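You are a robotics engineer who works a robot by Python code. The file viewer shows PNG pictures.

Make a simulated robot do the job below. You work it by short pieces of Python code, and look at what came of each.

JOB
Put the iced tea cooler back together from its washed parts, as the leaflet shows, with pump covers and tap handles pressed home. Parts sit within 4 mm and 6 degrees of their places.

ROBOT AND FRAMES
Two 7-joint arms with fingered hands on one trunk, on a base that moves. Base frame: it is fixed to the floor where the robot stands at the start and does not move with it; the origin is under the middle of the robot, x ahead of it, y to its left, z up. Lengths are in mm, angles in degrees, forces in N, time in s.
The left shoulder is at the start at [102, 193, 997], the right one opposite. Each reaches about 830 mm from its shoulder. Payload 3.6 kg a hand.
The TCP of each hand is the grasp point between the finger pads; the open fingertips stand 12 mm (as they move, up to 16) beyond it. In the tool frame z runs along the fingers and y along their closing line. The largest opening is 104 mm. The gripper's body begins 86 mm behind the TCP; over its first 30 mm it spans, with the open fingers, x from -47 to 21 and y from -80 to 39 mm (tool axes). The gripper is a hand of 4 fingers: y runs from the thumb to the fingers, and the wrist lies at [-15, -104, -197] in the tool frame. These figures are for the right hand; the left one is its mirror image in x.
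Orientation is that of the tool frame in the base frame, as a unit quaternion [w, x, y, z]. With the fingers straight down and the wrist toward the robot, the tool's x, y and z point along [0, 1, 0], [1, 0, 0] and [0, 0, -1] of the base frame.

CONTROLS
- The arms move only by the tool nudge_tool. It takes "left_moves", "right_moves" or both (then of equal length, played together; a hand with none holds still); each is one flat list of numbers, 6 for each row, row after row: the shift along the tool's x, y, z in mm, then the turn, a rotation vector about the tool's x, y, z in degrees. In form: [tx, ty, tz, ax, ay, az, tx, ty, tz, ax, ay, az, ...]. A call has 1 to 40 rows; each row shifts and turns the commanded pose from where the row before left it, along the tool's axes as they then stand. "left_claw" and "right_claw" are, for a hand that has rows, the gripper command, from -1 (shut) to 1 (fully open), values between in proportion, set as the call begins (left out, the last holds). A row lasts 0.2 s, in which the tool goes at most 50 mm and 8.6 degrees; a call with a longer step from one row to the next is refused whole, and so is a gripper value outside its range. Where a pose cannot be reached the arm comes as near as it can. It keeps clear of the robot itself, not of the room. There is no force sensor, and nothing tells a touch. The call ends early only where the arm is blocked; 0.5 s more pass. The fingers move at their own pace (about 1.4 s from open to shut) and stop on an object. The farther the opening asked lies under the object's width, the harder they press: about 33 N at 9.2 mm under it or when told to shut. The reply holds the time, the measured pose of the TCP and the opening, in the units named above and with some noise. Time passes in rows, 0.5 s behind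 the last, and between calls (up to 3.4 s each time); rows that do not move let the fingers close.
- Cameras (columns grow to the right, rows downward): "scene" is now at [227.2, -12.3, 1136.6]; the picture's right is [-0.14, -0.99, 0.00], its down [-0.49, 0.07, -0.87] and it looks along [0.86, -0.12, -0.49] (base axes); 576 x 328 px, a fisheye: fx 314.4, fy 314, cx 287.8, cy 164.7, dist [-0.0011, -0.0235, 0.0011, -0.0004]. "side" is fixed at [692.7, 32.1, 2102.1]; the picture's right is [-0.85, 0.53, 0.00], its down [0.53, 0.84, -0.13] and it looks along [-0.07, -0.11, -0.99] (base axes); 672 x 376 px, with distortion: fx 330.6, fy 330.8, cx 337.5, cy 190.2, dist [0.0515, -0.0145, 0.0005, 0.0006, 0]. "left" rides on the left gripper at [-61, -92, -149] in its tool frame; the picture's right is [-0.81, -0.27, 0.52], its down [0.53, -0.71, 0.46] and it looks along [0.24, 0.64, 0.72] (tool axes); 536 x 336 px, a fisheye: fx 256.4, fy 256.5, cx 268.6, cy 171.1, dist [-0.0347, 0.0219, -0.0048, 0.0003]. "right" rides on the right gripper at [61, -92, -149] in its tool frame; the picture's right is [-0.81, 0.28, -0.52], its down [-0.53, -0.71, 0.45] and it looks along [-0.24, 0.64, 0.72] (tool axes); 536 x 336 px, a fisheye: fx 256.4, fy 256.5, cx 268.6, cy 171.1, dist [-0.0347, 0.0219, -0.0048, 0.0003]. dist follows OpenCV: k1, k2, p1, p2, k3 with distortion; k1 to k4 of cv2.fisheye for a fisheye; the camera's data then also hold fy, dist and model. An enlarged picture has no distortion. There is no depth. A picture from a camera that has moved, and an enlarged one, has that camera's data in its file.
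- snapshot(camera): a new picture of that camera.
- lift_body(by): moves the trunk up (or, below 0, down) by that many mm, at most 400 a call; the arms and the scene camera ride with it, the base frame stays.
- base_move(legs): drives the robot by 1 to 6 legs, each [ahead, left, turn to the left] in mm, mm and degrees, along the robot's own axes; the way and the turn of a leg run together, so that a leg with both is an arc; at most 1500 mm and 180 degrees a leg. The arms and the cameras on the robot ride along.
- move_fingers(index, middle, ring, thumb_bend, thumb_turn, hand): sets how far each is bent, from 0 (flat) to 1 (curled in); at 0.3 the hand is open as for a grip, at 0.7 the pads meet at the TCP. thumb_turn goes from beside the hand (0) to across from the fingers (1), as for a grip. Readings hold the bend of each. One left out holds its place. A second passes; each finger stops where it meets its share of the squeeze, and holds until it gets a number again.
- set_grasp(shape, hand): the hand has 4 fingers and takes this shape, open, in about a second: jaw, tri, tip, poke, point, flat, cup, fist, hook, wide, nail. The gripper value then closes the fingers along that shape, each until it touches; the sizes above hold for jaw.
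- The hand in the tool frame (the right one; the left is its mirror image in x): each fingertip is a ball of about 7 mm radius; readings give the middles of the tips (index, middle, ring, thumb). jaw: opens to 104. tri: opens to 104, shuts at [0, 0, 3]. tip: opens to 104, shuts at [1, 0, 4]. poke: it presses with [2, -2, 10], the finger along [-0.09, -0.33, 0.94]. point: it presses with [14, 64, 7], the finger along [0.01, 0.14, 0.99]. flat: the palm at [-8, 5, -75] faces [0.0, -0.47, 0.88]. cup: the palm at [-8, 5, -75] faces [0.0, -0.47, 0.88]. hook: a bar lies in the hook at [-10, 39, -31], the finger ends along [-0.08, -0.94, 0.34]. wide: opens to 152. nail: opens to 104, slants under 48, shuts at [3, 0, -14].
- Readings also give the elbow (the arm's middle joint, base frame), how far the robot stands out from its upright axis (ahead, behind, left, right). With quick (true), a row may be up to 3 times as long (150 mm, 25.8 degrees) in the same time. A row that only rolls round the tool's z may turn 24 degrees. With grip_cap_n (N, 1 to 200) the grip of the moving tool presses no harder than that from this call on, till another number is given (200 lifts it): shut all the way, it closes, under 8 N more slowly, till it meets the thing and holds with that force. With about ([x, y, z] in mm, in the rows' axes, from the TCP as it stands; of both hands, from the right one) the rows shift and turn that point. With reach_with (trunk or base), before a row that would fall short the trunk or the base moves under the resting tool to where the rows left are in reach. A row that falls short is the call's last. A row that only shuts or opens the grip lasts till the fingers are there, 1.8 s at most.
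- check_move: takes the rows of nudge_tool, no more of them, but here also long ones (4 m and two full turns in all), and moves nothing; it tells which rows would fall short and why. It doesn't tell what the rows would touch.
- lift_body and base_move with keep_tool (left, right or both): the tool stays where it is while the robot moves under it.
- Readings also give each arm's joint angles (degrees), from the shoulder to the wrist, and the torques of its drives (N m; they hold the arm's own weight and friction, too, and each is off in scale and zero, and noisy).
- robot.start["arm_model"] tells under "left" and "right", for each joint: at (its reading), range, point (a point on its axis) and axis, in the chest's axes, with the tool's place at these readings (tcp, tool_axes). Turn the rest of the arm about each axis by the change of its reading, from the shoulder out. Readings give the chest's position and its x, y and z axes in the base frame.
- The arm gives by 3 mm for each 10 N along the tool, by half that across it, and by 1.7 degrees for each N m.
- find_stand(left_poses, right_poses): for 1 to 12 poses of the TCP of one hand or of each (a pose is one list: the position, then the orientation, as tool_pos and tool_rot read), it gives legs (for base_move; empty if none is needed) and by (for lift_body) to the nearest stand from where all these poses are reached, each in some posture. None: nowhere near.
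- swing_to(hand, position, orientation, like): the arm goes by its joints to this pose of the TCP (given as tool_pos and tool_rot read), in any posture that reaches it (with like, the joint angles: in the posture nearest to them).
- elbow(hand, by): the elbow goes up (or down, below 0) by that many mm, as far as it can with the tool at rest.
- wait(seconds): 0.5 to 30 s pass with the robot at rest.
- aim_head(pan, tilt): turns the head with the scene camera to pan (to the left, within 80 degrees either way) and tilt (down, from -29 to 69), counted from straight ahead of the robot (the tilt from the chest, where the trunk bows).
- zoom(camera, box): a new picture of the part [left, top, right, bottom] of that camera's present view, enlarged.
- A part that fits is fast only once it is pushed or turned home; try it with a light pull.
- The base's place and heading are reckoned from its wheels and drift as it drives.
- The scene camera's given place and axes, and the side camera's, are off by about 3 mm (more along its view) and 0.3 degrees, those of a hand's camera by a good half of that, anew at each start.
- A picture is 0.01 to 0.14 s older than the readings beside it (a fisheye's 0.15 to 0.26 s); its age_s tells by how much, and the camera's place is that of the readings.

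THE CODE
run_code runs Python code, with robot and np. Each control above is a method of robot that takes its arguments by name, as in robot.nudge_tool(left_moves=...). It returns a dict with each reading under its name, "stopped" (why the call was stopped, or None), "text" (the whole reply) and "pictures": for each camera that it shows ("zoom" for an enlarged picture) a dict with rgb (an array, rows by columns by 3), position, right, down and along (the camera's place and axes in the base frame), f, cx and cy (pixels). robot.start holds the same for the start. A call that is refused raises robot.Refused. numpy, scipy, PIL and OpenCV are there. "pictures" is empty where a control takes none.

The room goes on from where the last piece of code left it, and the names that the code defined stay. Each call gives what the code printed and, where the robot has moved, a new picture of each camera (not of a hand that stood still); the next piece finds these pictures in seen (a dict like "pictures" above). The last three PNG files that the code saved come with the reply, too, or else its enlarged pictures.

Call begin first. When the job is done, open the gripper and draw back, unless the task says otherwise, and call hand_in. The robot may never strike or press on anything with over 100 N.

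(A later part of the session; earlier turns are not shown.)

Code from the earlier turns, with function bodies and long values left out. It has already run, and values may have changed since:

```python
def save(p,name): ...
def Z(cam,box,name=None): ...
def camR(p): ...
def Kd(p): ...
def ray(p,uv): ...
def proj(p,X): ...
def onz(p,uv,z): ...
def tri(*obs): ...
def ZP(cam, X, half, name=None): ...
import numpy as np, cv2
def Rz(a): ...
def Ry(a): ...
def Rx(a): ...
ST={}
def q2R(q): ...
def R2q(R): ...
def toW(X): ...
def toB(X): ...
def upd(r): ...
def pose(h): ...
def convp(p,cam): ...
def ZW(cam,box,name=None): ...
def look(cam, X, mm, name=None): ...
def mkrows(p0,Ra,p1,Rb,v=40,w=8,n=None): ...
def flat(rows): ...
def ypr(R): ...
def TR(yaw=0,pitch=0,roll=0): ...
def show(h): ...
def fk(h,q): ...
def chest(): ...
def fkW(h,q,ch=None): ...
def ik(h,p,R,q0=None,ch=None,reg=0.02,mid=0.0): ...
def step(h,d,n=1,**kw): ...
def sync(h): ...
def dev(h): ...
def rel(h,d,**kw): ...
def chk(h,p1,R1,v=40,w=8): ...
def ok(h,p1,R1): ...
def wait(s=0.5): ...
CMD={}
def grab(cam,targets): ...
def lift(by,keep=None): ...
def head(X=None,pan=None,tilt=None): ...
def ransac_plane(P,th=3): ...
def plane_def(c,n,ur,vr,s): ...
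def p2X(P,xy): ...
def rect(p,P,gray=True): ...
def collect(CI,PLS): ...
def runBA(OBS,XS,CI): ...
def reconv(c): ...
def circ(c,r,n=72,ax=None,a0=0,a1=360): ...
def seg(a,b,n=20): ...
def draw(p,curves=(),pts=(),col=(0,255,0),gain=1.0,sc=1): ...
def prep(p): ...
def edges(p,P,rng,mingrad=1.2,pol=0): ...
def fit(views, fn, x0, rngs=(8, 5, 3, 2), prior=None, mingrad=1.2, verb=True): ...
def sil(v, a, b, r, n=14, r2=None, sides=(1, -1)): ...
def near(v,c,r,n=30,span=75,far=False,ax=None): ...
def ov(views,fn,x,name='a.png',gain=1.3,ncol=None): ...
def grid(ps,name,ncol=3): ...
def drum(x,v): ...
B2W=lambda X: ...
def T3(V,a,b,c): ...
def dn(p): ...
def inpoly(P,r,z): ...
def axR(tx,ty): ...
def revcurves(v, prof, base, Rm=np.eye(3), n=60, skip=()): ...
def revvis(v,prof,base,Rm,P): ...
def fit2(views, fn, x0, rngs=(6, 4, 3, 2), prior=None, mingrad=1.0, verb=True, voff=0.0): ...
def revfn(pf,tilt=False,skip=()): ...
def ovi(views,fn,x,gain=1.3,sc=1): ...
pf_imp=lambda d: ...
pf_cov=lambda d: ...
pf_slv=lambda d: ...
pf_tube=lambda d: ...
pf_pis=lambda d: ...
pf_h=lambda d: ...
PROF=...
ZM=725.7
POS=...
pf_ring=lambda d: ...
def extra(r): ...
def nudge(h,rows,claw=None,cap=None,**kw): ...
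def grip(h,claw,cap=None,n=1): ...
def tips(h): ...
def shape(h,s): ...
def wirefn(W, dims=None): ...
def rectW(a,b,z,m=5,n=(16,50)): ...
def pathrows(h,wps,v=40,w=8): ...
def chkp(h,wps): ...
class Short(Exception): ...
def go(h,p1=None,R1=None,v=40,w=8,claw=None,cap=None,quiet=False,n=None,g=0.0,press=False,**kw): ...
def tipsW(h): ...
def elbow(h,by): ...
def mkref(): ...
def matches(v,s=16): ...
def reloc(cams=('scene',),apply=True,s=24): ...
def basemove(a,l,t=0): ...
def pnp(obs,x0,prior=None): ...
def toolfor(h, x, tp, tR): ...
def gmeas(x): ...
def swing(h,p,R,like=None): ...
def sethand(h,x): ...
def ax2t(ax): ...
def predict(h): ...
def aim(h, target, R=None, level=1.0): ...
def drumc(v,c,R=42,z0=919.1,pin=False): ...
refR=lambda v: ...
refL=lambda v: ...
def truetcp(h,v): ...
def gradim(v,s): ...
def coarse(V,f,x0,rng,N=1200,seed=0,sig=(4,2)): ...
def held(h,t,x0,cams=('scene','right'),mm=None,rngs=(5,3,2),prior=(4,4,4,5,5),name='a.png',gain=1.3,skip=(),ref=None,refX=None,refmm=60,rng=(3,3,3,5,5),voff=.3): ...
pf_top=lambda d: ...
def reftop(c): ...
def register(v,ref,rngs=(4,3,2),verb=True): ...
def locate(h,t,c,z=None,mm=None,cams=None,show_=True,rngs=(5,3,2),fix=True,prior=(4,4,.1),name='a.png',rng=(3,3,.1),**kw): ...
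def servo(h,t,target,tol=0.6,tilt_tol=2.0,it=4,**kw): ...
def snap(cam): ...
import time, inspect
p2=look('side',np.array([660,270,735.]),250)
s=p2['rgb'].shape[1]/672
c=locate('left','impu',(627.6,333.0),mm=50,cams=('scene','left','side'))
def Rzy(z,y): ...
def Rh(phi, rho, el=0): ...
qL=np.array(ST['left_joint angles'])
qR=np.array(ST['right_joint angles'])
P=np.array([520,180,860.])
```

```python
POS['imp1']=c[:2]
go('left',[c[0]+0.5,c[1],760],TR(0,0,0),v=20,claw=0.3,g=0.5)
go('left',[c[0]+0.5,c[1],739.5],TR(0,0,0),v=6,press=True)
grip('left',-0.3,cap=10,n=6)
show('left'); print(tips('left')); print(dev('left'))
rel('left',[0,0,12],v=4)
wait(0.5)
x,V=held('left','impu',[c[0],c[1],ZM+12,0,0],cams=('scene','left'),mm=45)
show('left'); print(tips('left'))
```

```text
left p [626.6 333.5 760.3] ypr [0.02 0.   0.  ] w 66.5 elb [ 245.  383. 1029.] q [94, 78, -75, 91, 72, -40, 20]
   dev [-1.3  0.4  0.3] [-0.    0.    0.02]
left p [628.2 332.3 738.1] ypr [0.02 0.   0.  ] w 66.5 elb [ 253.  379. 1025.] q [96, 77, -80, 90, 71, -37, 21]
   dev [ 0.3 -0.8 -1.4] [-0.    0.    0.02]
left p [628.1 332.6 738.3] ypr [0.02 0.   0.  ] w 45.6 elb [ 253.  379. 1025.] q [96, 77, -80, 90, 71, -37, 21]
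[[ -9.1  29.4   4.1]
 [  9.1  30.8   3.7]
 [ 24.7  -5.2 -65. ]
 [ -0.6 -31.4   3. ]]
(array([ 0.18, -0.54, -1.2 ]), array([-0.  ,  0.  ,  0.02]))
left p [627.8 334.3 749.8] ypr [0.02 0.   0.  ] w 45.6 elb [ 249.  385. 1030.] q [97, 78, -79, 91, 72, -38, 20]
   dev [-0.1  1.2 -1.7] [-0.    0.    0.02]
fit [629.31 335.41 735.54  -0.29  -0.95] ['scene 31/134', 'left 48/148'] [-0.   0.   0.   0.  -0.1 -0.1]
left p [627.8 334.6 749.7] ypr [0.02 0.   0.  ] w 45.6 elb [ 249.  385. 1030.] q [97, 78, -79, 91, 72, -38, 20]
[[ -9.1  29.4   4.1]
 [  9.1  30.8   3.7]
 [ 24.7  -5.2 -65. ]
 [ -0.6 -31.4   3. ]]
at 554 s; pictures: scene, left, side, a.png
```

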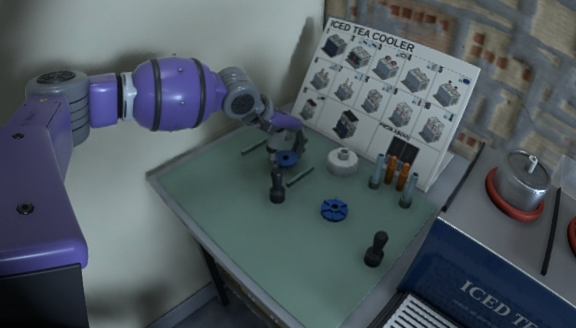

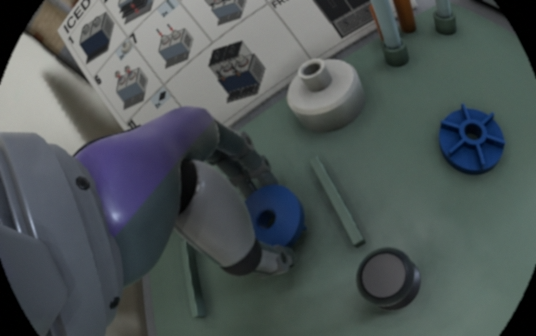

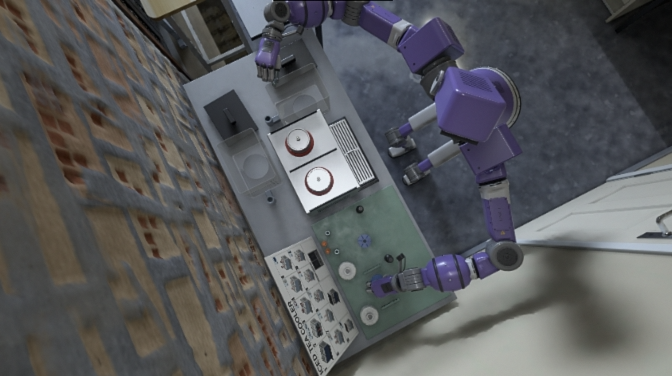

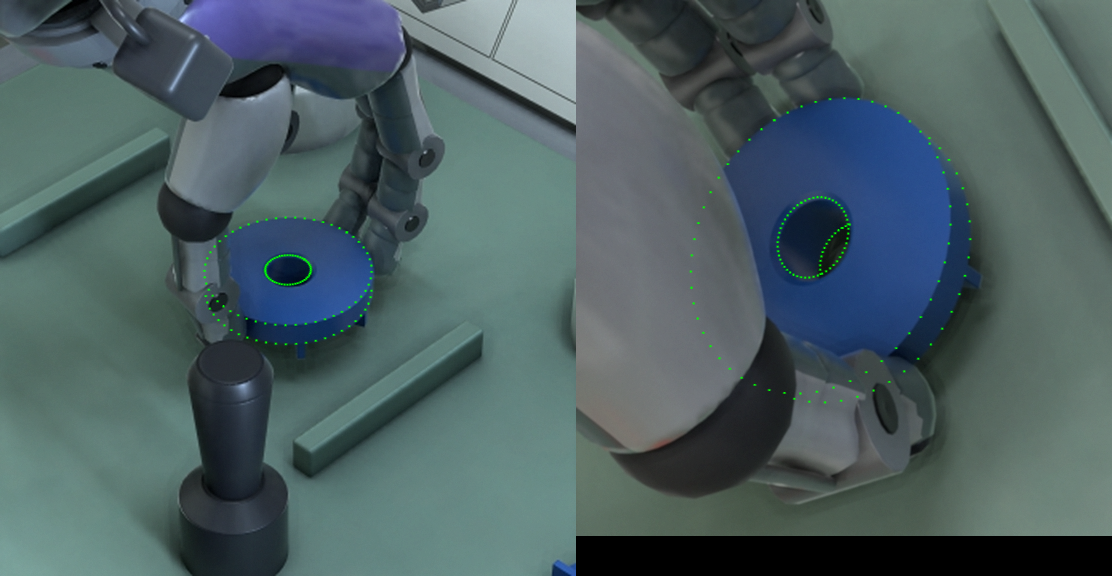

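```python
pa=look('left',x[:3]+[0,0,8],45)
wait(15)
pb=look('left',x[:3]+[0,0,8],45)
x2,V=held('left','impu',x,cams=('scene','left'),mm=45,name='b.png')
show('left'); print(tips('left'))
d=np.abs(pa['rgb'].astype(int)-pb['rgb'].astype(int)).astype(np.uint8)*4
from PIL import Image
Image.fromarray(np.hstack([pa['rgb'],pb['rgb'],d])).save('a.png')
```

```text
fit [629.46 335.26 734.86  -0.7   -1.45] ['scene 39/134', 'left 42/146'] [ 0.   0.   0.  -0.  -0.1 -0.1]
left p [627.8 334.4 749.7] ypr [0.02 0.   0.  ] w 45.4 elb [ 249.  385. 1030.] q [97, 78, -79, 91, 72, -38, 20]
[[ -9.1  29.4   4.1]
 [  9.1  30.8   3.7]
 [ 24.4  -3.6 -65. ]
 [ -0.6 -31.4   3. ]]
at 569 s; pictures: scene, side, b.png, a.png
```

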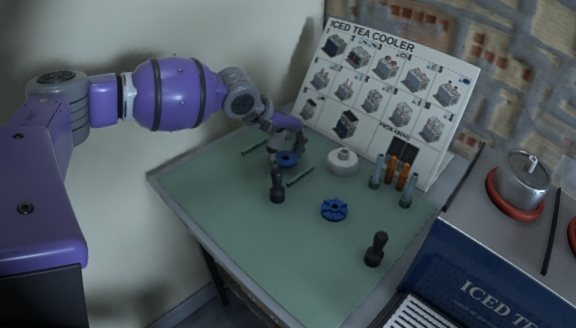

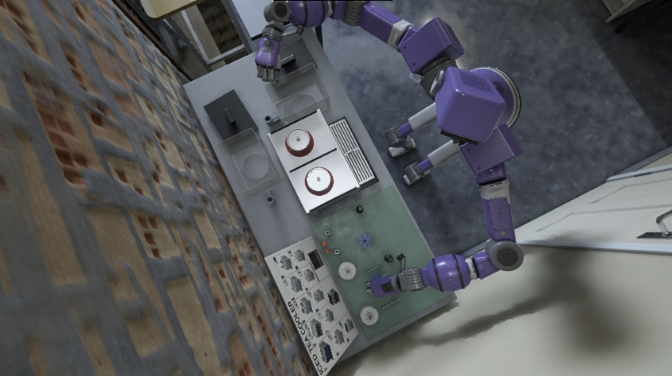

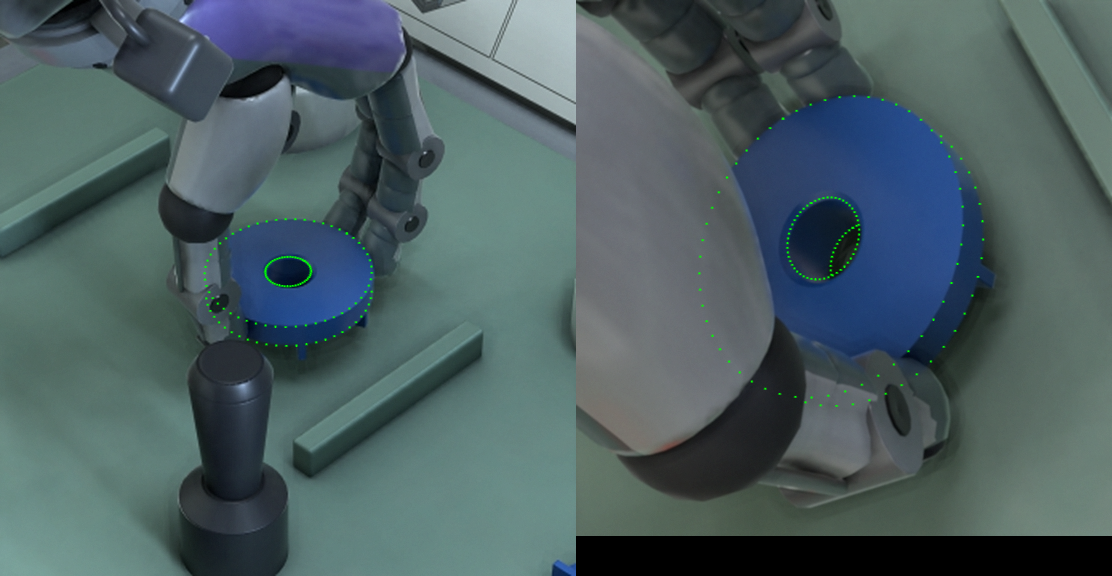

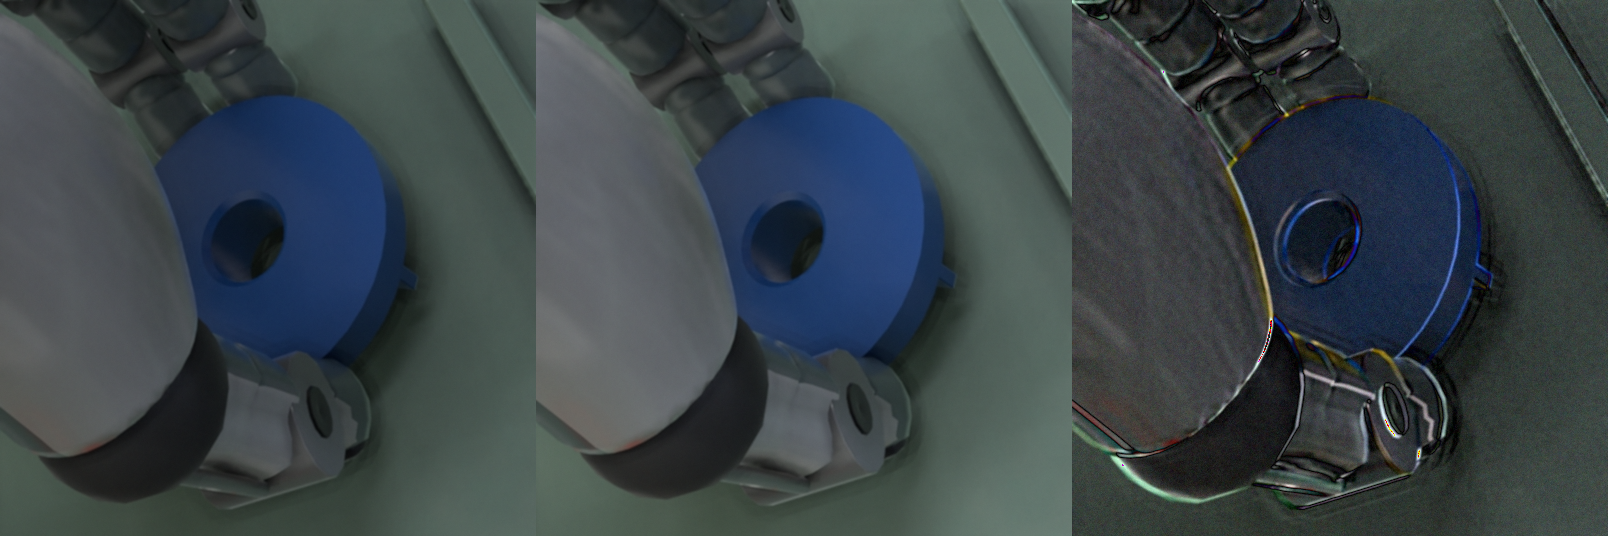

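```python
rel('left',[0,0,-10.5],v=4,press=True)
grip('left',0.25,n=3)
from scipy.spatial.transform import Rotation as Rot
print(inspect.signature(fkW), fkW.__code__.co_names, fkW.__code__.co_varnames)
print(fkW('right',np.array(ST['right_joint angles'])))
print(ST['chest position'],ST['chest axes'],ST['robot x, y, heading'])
```

```text
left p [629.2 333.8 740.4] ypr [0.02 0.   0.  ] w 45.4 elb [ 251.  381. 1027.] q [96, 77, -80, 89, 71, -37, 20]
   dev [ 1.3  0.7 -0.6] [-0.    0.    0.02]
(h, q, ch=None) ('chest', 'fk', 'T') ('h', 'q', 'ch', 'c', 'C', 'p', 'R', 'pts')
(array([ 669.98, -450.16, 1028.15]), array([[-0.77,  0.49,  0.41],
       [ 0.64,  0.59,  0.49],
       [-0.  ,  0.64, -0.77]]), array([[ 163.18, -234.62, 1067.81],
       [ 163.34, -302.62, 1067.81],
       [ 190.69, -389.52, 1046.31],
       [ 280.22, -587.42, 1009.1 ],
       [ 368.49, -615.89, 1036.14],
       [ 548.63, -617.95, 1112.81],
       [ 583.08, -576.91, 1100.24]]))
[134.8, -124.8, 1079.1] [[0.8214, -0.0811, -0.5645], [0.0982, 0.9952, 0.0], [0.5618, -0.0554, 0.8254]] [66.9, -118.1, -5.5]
at 571 s; pictures: scene, left, side
```

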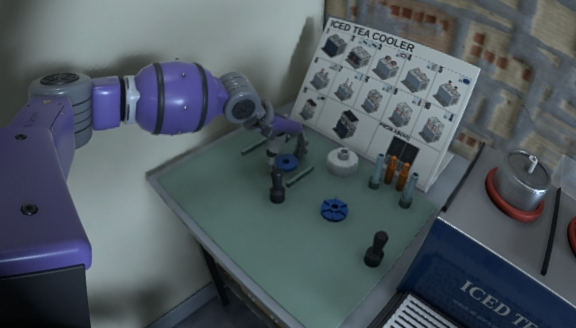

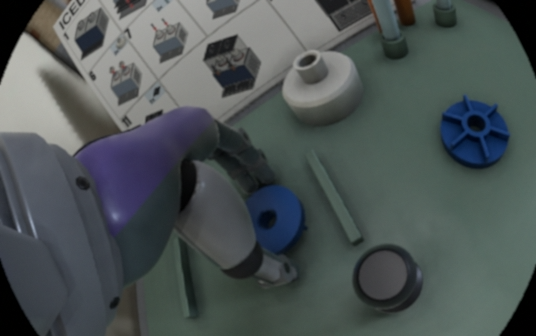

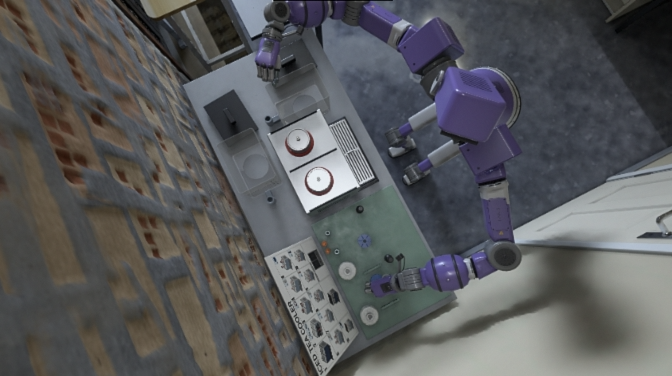

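```python
qL=np.array(ST['left_joint angles']); qR=np.array(ST['right_joint angles'])
for P in (np.array([480,130,860.]),):
 for phi in (-80,-95):
  for rl,rr in ((80,-10),(60,-25),(-40,45),(0,80),(-10,70)):
    q,e1,e2=ik('left',P,Rh(phi,rl),qL); pts=fkW('left',q)[2]
    q2,f1,f2=ik('right',P,Rh(phi+180,rr),qR); pts2=fkW('right',q2)[2]
    print(phi,rl,rr,'L',q.round(),round(e1,1),pts[3].round(),pts[5].round(),'\n      R',q2.round(),round(f1,1),pts2[3].round(),pts2[5].round())
```

```text
-80 80 -10 L [ 12.  59.  23. 118. 110. -74. 105.] 0.0 [130. 355. 917.] [413. 319. 960.] 
      R [ 61.  14. -68. 105. 152.  10. -41.] 0.0 [ 311. -350.  796.] [416. -82. 827.]
-80 60 -25 L [  8.  49.  29. 122. 103. -68.  90.] 0.0 [ 99. 327. 882.] [382. 313. 943.] 
      R [ 51.   8. -56.  99. 135.  -8. -46.] 0.0 [ 269. -320.  773.] [427. -80. 802.]
-80 -40 45 L [ 75.  81. -94. 102.  48.  73.  68.] 0.0 [ 211.  386. 1007.] [376. 312. 781.] 
      R [ 38. -18. -32. 114.  27. -76.  90.] 0.0 [ 207. -190.  779.] [431. -79. 923.]
-80 0 80 L [  7.  29.  28. 117. 120. -52.  12.] 0.0 [ 61. 247. 821.] [343. 306. 845.] 
      R [ 61.  -6. -41. 106.  50. -84. 136.] 0.0 [ 322. -253.  802.] [482. -70. 960.]
-80 -10 70 L [  9.  26.  28. 114. 125. -55.  -1.] 0.0 [ 69. 229. 807.] [347. 307. 827.] 
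      R [ 54. -10. -37. 109.  40. -85. 123.] 0.0 [ 286. -229.  789.] [465. -73. 953.]
-95 80 -10 L [ 95.  88. -80. 107. 141. -62.  75.] 0.0 [ 198.  394. 1053.] [464. 329. 960.] 
      R [ 44.   5. -60. 109. 142.  19. -51.] 0.0 [ 230. -306.  762.] [363. -58. 827.]
-95 60 -25 L [ 15.  64.  16. 111. 119. -69.  73.] 0.0 [145. 366. 935.] [432. 332. 943.] 
      R [ 36.  -0. -50. 103. 127.   0. -56.] 0.0 [ 193. -280.  757.] [375. -59. 802.]
-95 -40 45 L [ 26.  30.  17.  91. 144. -80. -37.] 0.0 [151. 247. 801.] [427. 333. 781.] 
      R [ 27. -22. -38. 119.   7. -67.  98.] 0.0 [ 150. -169.  785.] [379. -59. 923.]
-95 0 80 L [ 15.  39.  21. 106. 130. -64.   6.] 0.0 [108. 288. 837.] [393. 336. 845.] 
      R [ 41. -22. -34. 115.  21. -92. 131.] 0.0 [ 222. -171.  790.] [430. -64. 960.]
-95 -10 70 L [ 17.  36.  20. 103. 134. -67.  -5.] 0.0 [114. 274. 824.] [397. 335. 827.] 
      R [ 38. -22. -36. 117.  16. -86. 122.] 0.0 [ 202. -170.  787.] [413. -62. 953.]
at 571 s; pictures: none, as the robot has not moved
```

```python
PH=np.array([480,135,860.]); RLh=Rh(-80,82); RRh=Rh(100,-5)
def slerp(Ra,Rb,t):
    return Ra@Rot.from_rotvec(Rot.from_matrix(Ra.T@Rb).as_rotvec()*t).as_matrix()
Ra=CMD['right'][1]
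wps=[(np.array([560,-380,1050.]),slerp(Ra,RRh,0.3)),(np.array([480,-150,1010.]),slerp(Ra,RRh,0.8)),(np.array([480,60,930.]),RRh),(PH-55*RRh[:,2],RRh)]
print(chkp('right',wps))
q=qR
for p,R in wps:
    q,e,f=ik('right',p,R,q); pts=fkW('right',q)[2]; print(q.round(),round(e,1),pts[3].round(),pts[5].round())
Rl=CMD['left'][1]
wl=[(np.array([620,333,850.]),Rl),(np.array([540,260,880.]),slerp(Rl,RLh,0.5)),(PH-30*RLh[:,2],RLh),(PH,RLh)]
print(chkp('left',wl))
q=qL
for p,R in wl:
    q,e,f=ik('left',p,R,q); pts=fkW('left',q)[2]; print(q.round(),round(e,1),pts[3].round(),pts[5].round())
```

```text
every row is in reach
[ 46.  71.  13. 106. 131. -58. -20.] 0.0 [ 211. -600.  982.] [ 467. -573. 1115.]
[ 44.  46.  -6. 140.  87. -40.  50.] 0.0 [ 231. -523.  855.] [ 413. -363. 1014.]
[ 39.   3. -34. 124.  47. -40.  54.] 0.0 [ 215. -303.  759.] [ 413. -152.  906.]
[ 40.   7. -41. 111.  58. -26.  41.] 0.0 [ 218. -322.  760.] [ 423. -131.  836.]
every row is in reach
[105.  83. -73.  97.  77. -53.  17.] 0.0 [ 229.  389. 1054.] [ 516.  348. 1047.]
[107.  86. -71.  96. 108. -73.  53.] 0.0 [ 210.  392. 1062.] [ 499.  373. 1068.]
[ 98.  98. -87. 112. 145. -52.  78.] 0.0 [ 149.  396. 1076.] [412. 354. 961.]
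[ 98.  96. -86. 116. 142. -47.  83.] 0.0 [ 159.  396. 1071.] [417. 324. 961.]
at 571 s; pictures: scene, side
```

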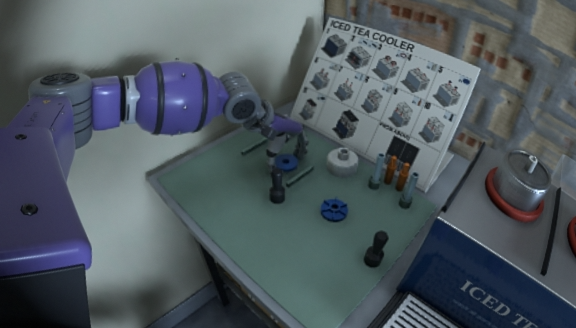

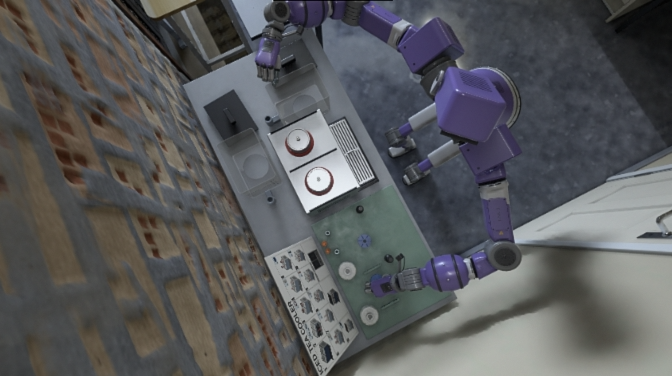

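```python
PH=np.array([465,160,860.]); RLh=Rh(-83,82); RRh=Rh(97,-5)
wps=[(np.array([560,-380,1050.]),slerp(Ra,RRh,0.3)),(np.array([470,-120,1020.]),slerp(Ra,RRh,0.8)),(np.array([465,90,980.]),RRh),(PH-55*RRh[:,2],RRh)]
print(chkp('right',wps+[(PH,RRh)]))
shape('right','tri')
for p,R in wps: go('right',p,R,claw=0.4,v=35)
head(PH)
```

```text
right hand would fall short: row 11 (row 11: joint 4 at its end (1 is at the shoulder); short by 11.0 mm and 2.0 degrees; another posture of the arm reaches the last pose; with reach_with the robot looks for a place from which the rows are in reach)
right p [ 559.9 -379.8 1049. ] ypr [ 29.16 -36.79  32.98] w 71.8 elb [ 175. -618. 1088.] q [76, 94, -36, 107, 165, -43, -46]
   dev [-0.1  0.2 -1. ] [-0.21 -0.08 -0.26]
Traceback (most recent call last):
  File "code112", line 5, in <module>
    for p,R in wps: go('right',p,R,claw=0.4,v=35)
                    ~~^^^^^^^^^^^^^^^^^^^^^^^^^^^
  File "code44", line 9, in go
    if 'every row is in reach' not in t: raise Short(t)
                                         ^^^^^^^^^^^^^^
Short: right hand would fall short: row 7 (row 7: joint 4 at its end (1 is at the shoulder); short by 10.0 mm and 2.0 degrees; the last pose is in reach with the trunk moved by 50.0 mm; with reach_with the robot looks for a place from which the rows are in reach)
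at 574 s; pictures: scene, right, side
```

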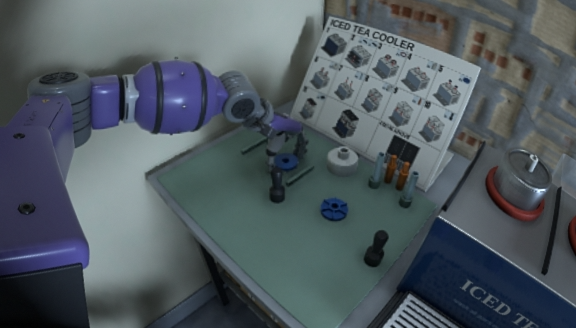

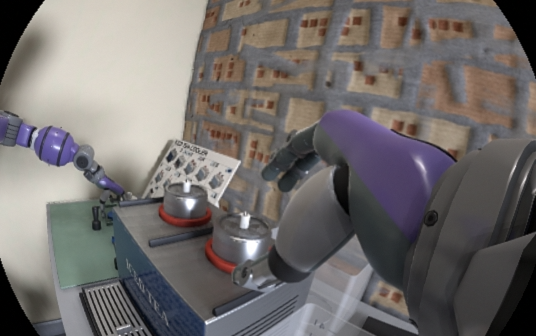

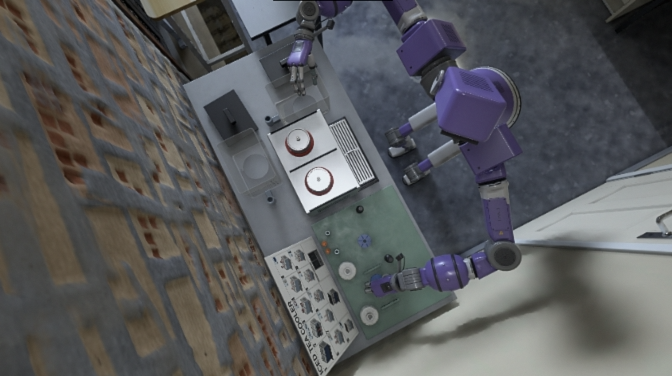

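```python
wps=[(np.array([560,-100,1070.]),slerp(Ra,RRh,0.7)),(np.array([520,110,1030.]),RRh),(np.array([470,110,980.]),RRh),(PH-55*RRh[:,2],RRh)]
t=chkp('right',wps+[(PH,RRh)]); print(t)
if 'every row' in t:
    for p,R in wps: go('right',p,R,claw=0.4,v=35)
    head(PH)
```

```text
every row is in reach
right p [ 559.7  -99.3 1068.8] ypr [ 11.64 -20.92  68.45] w 71.6 elb [ 342. -552. 1008.] q [101, 58, -59, 128, 67, -21, 79]
   dev [-0.3  0.7 -1.2] [-0.36 -0.04 -0.19]
right p [ 518.3  108.5 1026. ] ypr [ 6.82 -4.93 89.61] w 71.6 elb [ 372. -327.  838.] q [74, 9, -54, 120, 18, -40, 110]
   dev [-1.7 -1.5 -4. ] [-0.39  0.03 -0.21]
right p [470.2 108.6 977.2] ypr [ 6.77 -5.09 89.55] w 71.6 elb [ 319. -335.  801.] q [62, 10, -58, 126, 7, -38, 108]
   dev [ 0.2 -1.4 -2.8] [-0.43 -0.15 -0.27]
right p [471.8 103.1 855.4] ypr [ 6.88 -4.98 89.55] w 71.6 elb [ 265. -359.  777.] q [50, 15, -59, 112, 2, -14, 105]
   dev [ 0.1 -2.3 -4.6] [-0.45 -0.03 -0.16]
at 582 s; pictures: scene, right, side
```

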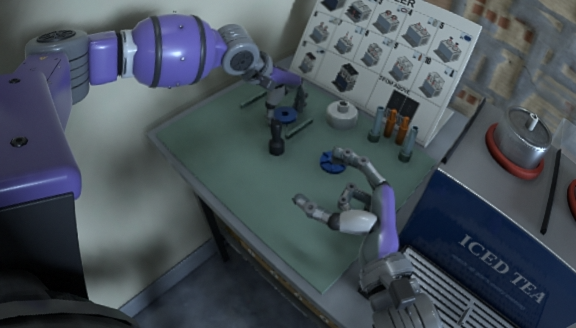

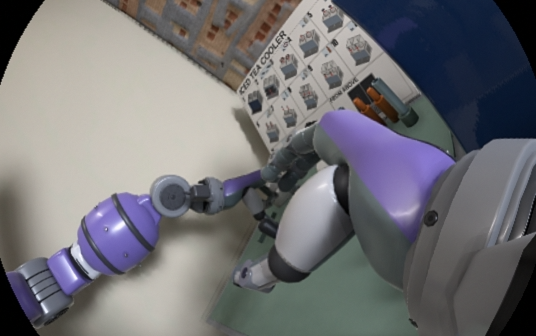

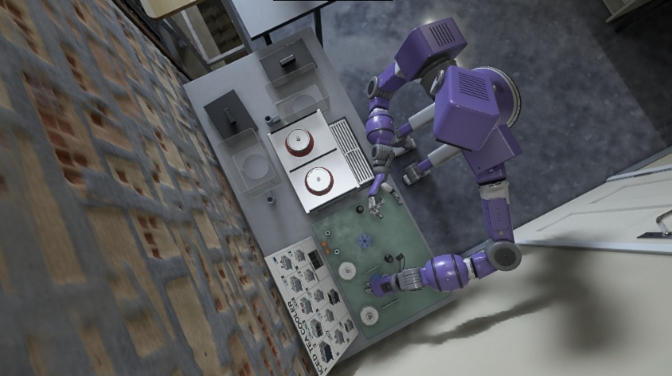

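```python
sync('right'); sync('left')
print(p2.keys())
c=locate('left','impu',(629,335),mm=45,cams=('scene','left'),fix=False)
go('left',[c[0],c[1]-0.7,737.5],TR(0,0,0),v=3,press=True)
grip('left',-0.3,cap=10,n=5)
show('left')
rel('left',[0,0,12],v=4)
x,V=held('left','impu',[c[0],c[1],ZM+12,0,0],cams=('scene','left'),mm=45)
print(pose('left')[0], x)
```

```text
dict_keys(['position', 'right', 'down', 'along', 'f', 'cx', 'cy', 'age_s', 'rgb', 'raw', 'cam'])
fit [629.21 333.84 725.68] ['scene 57/135', 'left 48/148'] [ 0.   0.1  0.1 -0.3 -0.7  0.4]
 true-cmd [ 1.  -0.5  0.5] read-cmd [0. 0. 0.]
left p [629.3 332.7 737.6] ypr [0.02 0.08 0.08] w 66.4 elb [ 251.  380. 1024.] q [96, 77, -80, 89, 71, -36, 21]
   dev [ 0.1 -0.5  0.1] [0.08 0.08 0.02]
left p [629.2 332.7 737.5] ypr [0.02 0.   0.  ] w 44.9 elb [ 251.  380. 1024.] q [96, 77, -80, 89, 71, -36, 21]
left p [629.4 332.6 749.8] ypr [0.02 0.   0.  ] w 44.9 elb [ 246.  383. 1030.] q [97, 78, -80, 90, 71, -38, 20]
   dev [ 0.2 -0.5  0.3] [0.   0.   0.02]
fit [628.93 335.54 735.1    0.88  -0.03] ['scene 61/135', 'left 15/148'] [ 0.  -0.   0.  -0.1  0.1 -0. ]
[629.37 332.59 749.8 ] [628.93 335.54 735.1    0.88  -0.03]
at 585 s; pictures: scene, left, side, a.png
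```

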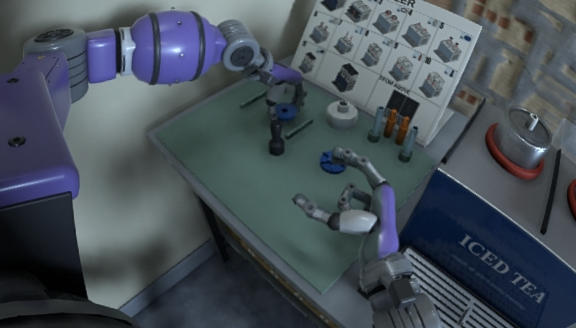

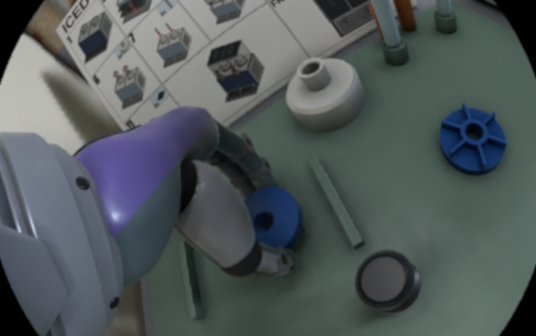

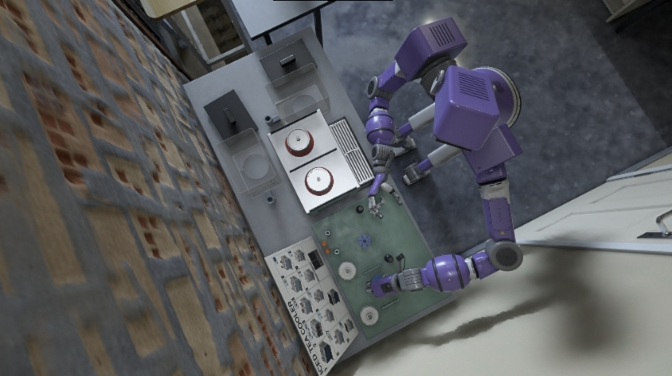

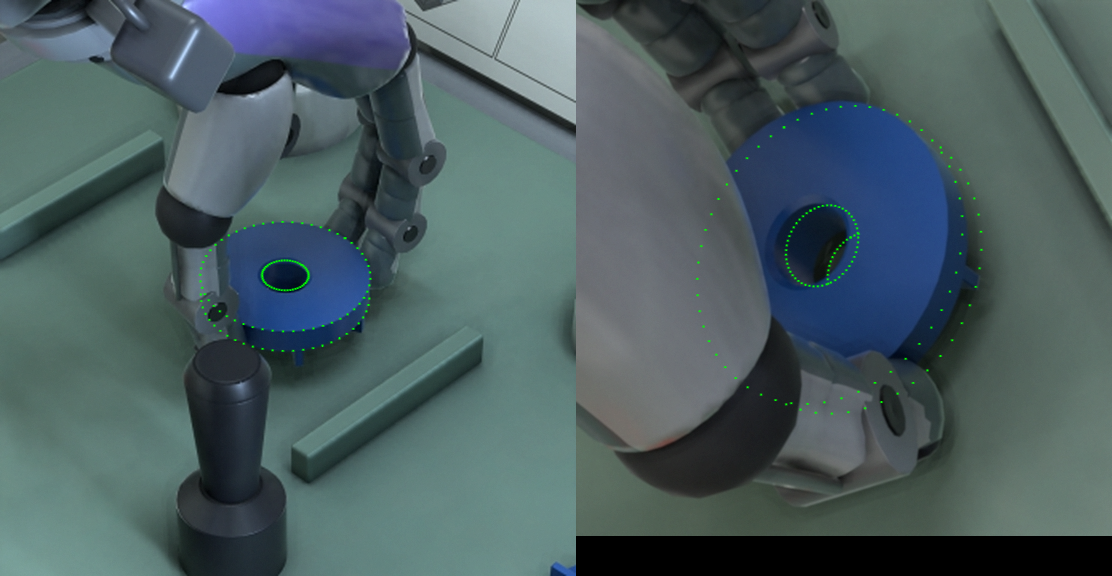

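```python
Rl=CMD['left'][1]
go('left',[625,333,850.],Rl,v=20,quiet=True)
assert ST['left_gripper_width']>42
go('left',[540,270,885.],slerp(Rl,RLh,0.5),v=20,w=6,quiet=True)
assert ST['left_gripper_width']>42
go('left',PH-25*RLh[:,2],RLh,v=20,w=6,quiet=True)
go('left',PH,RLh,v=12,g=0.5)
pl,Rl=pose('left'); pr,Rr=pose('right')
print(pl,pr, Rr.T@(pl-pr))
ps=[look('scene',PH,70),look('left',PH,60),look('right',PH,60)]
grid(ps,'a.png',3)
```

```text
left p [463.5 160.1 859.5] ypr [  6.99  82.3  -90.01] w 43.4 elb [ 151.  395. 1078.] q [93, 98, -82, 113, 145, -54, 76]
   dev [-1.5  0.1 -0.5] [-0.04  0.29 -0.01]
[463.49 160.13 859.5 ] [470.35 104.23 856.1 ] [ 3.78  0.12 56.29]
at 593 s; pictures: scene, left, side, a.png
```

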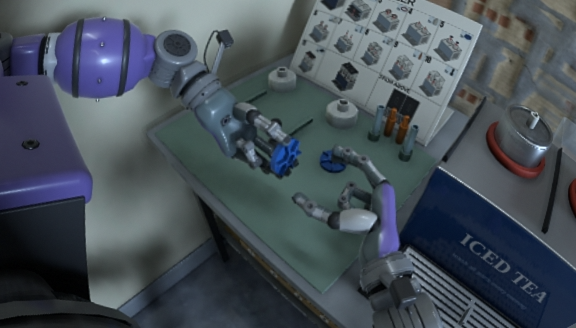

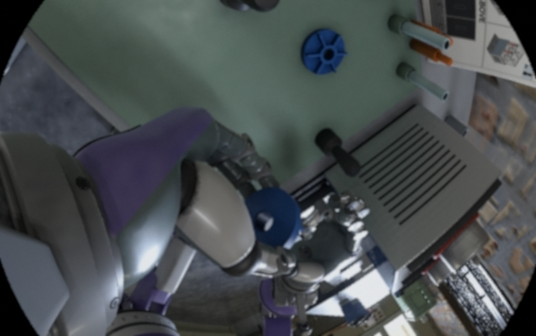

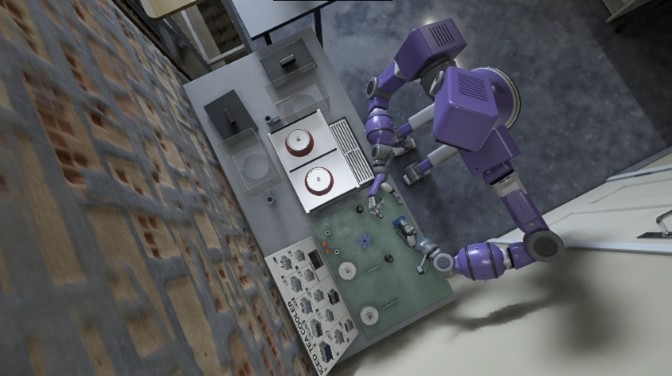

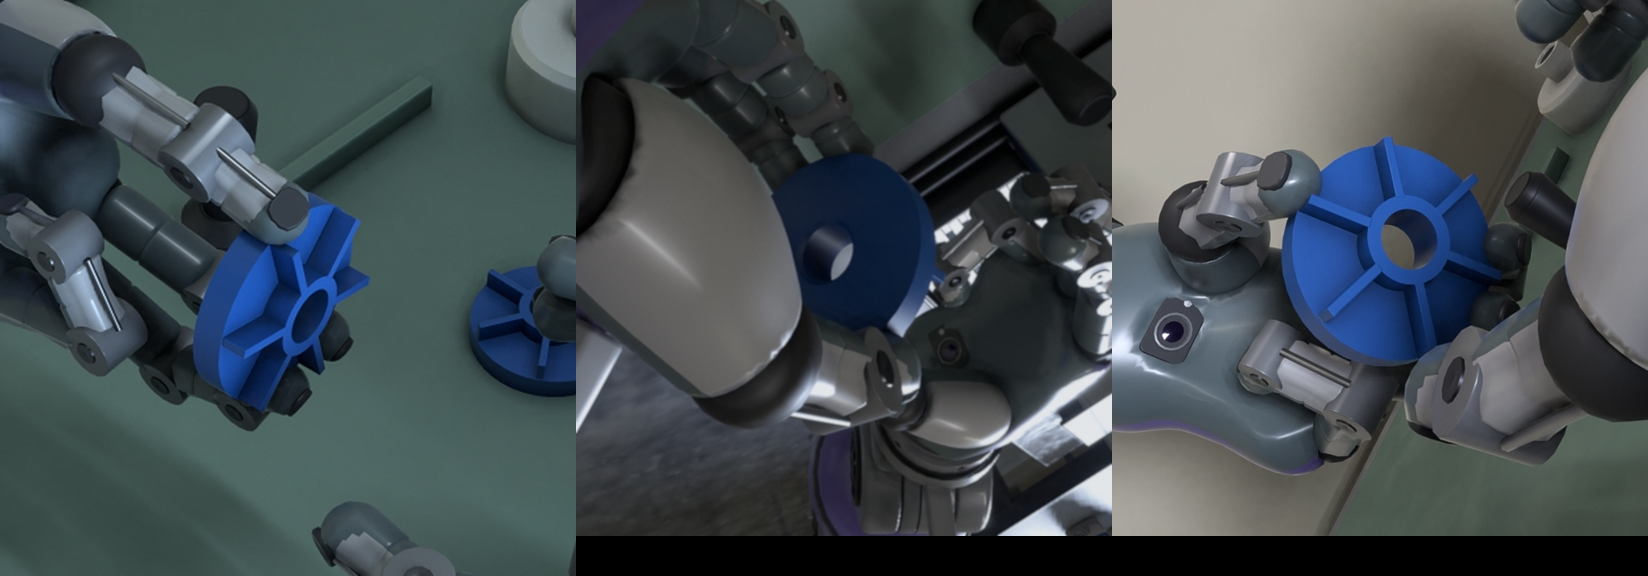

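```python
def tolocal(p,o,R):
    q=dict(p); q['position']=R.T@(np.array(p['position'])-o)
    for k in ('right','down','along'): q[k]=R.T@np.array(p[k])
    return q
Vl=[tolocal(p,pl,Rl) for p in ps]
fn=revfn(PROF['imp'],tilt=True)
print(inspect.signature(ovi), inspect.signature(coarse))
out=fit2(Vl,fn,np.array([0,0,-2.,0,0]),rngs=(10,7,5,3,2),prior=np.array([5,5,5,8,8.]),voff=0.7)
print(out)
```

```text
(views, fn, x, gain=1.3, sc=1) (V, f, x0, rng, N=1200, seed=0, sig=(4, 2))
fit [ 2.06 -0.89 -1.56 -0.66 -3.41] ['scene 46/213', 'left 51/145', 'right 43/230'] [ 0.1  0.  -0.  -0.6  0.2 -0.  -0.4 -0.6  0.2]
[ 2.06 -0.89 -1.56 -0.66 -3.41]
at 593 s; pictures: none, as the robot has not moved
```

```python
xl=out
grid(ovi(Vl,fn,xl),'b.png',3)
# disc mid plane centre in W
mid=pl+Rl@(xl[:3]+[0,0,4])
tgt=mid-2.0*RRh[:,2]
print(mid,tgt)
go('right',tgt-22*RRh[:,2],RRh,v=12,g=0.6,claw=0.35)
ps=[look('scene',PH,70),look('left',PH,60),look('right',PH,60)]
Vl=[tolocal(p,pl,Rl) for p in ps]
grid(ovi(Vl,fn,xl),'a.png',3)
print(tips('right')); show('left')
```

```text
[461.64 157.44 860.11] [461.88 155.46 860.11]
right p [466.6 135.2 861.8] ypr [ 6.74 -5.1  90.24] w 69.7 elb [ 261. -326.  766.] q [50, 9, -60, 110, -1, -16, 105]
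   dev [2.  1.6 1.7] [ 0.25 -0.07 -0.24]
[[  8.4  41.7   3.8]
 [ -9.   41.6   4.3]
 [-24.4  -6.6 -54.8]
 [  0.4 -42.9   2.9]]
left p [463.6 160.1 859.5] ypr [  6.86  82.22 -89.89] w 43.4 elb [ 151.  395. 1078.] q [93, 98, -82, 113, 145, -54, 76]
at 594 s; pictures: scene, right, side, b.png, a.png
```

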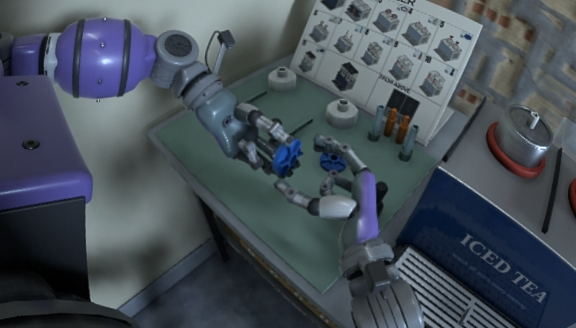

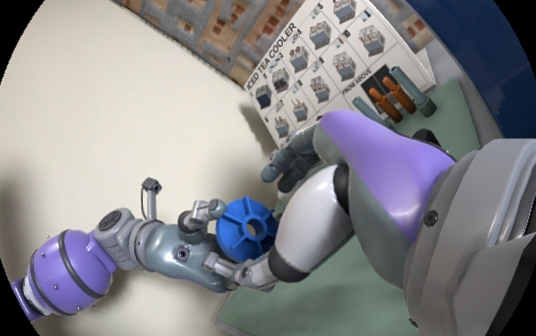

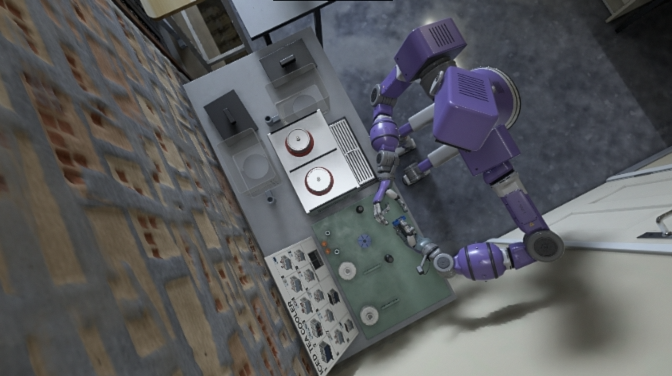

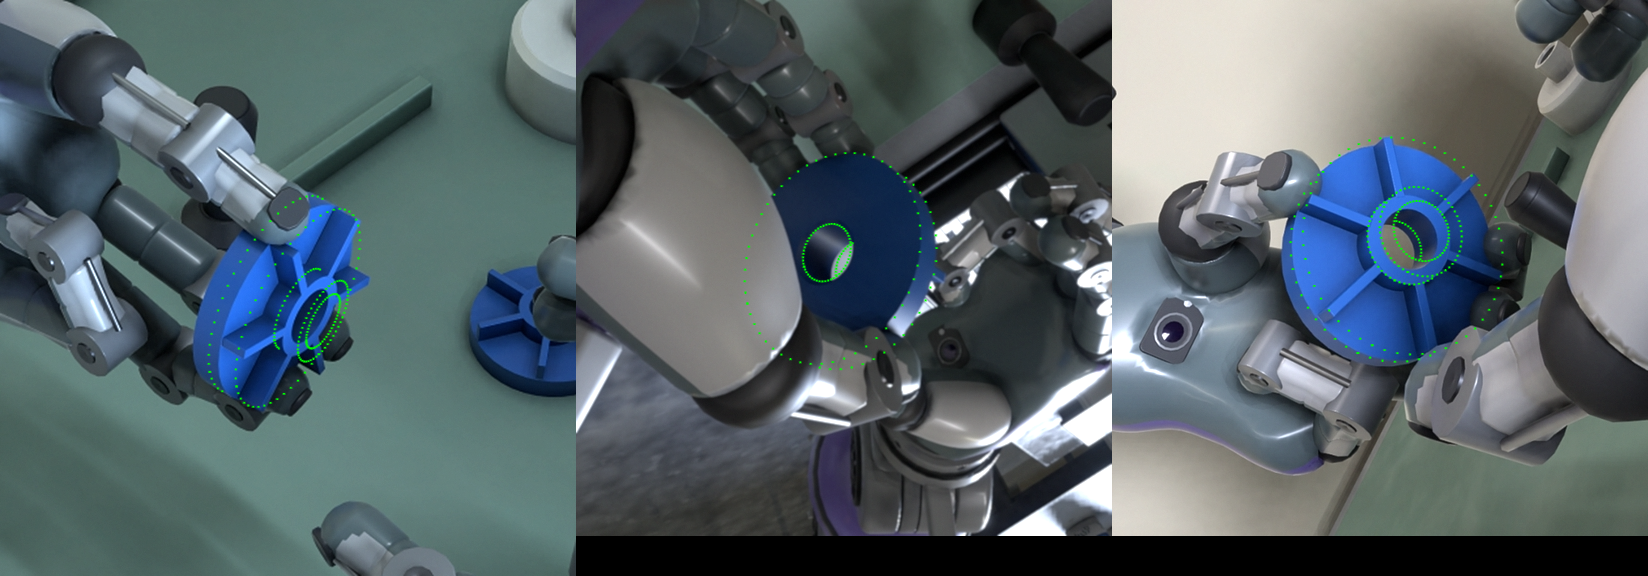

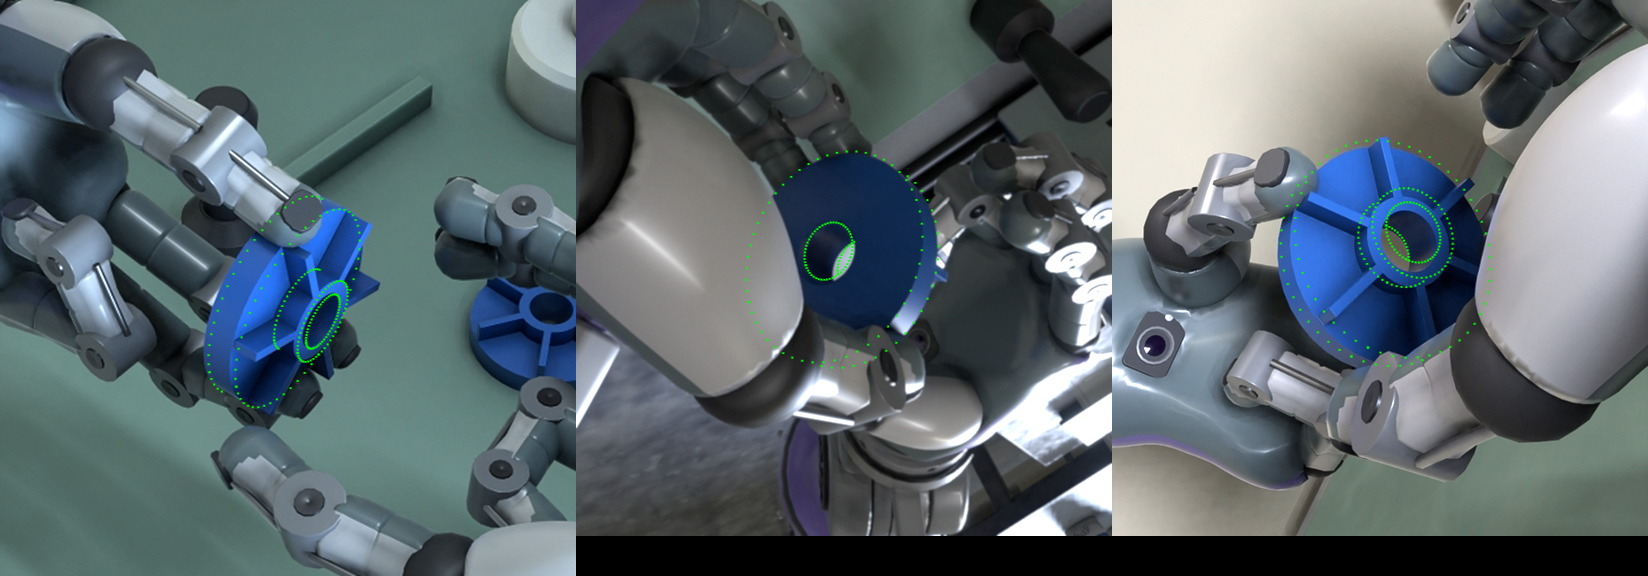

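```python
xl=fit2(Vl,fn,xl,rngs=(6,4,3,2),prior=np.array([5,5,5,8,8.]),voff=0.7)
mid=pl+Rl@(xl[:3]+[0,0,4])
tgt=mid-2.0*RRh[:,2]
go('right',tgt,RRh,v=5,g=0.6)
wait(0.5)
ps=[look('scene',PH,70),look('left',PH,60),look('right',PH,60)]
Vl=[tolocal(p,pl,Rl) for p in ps]
xl=fit2(Vl,fn,xl,rngs=(6,4,3,2),prior=np.array([5,5,5,8,8.]),voff=0.7)
grid(ovi(Vl,fn,xl),'a.png',3)
mid=pl+Rl@(xl[:3]+[0,0,4])
pr,Rr=pose('right'); print('disc mid in right tool',Rr.T@(mid-pr))
```

```text
fit [ 1.63 -1.08 -2.01  0.5  -0.61] ['scene 160/218', 'left 39/145', 'right 31/230'] [ 0.   0.   0.  -0.6 -0.1  0.1  0.1 -0.3 -0.2]
right p [463.8 155.5 861.5] ypr [ 6.74 -5.22 90.24] w 69.7 elb [ 257. -304.  766.] q [50, 5, -61, 107, -2, -17, 104]
   dev [ 1.6 -0.4  1.1] [ 0.27 -0.19 -0.24]
fit [ 1.74 -1.   -2.03  0.52 -0.59] ['scene 164/218', 'left 35/145', 'right 36/228'] [ 0.   0.   0.  -0.7  0.2  0.2  0.5 -0.4 -0.4]
disc mid in right tool [-0.95 -2.26  2.42]
at 596 s; pictures: scene, right, side, a.png
```

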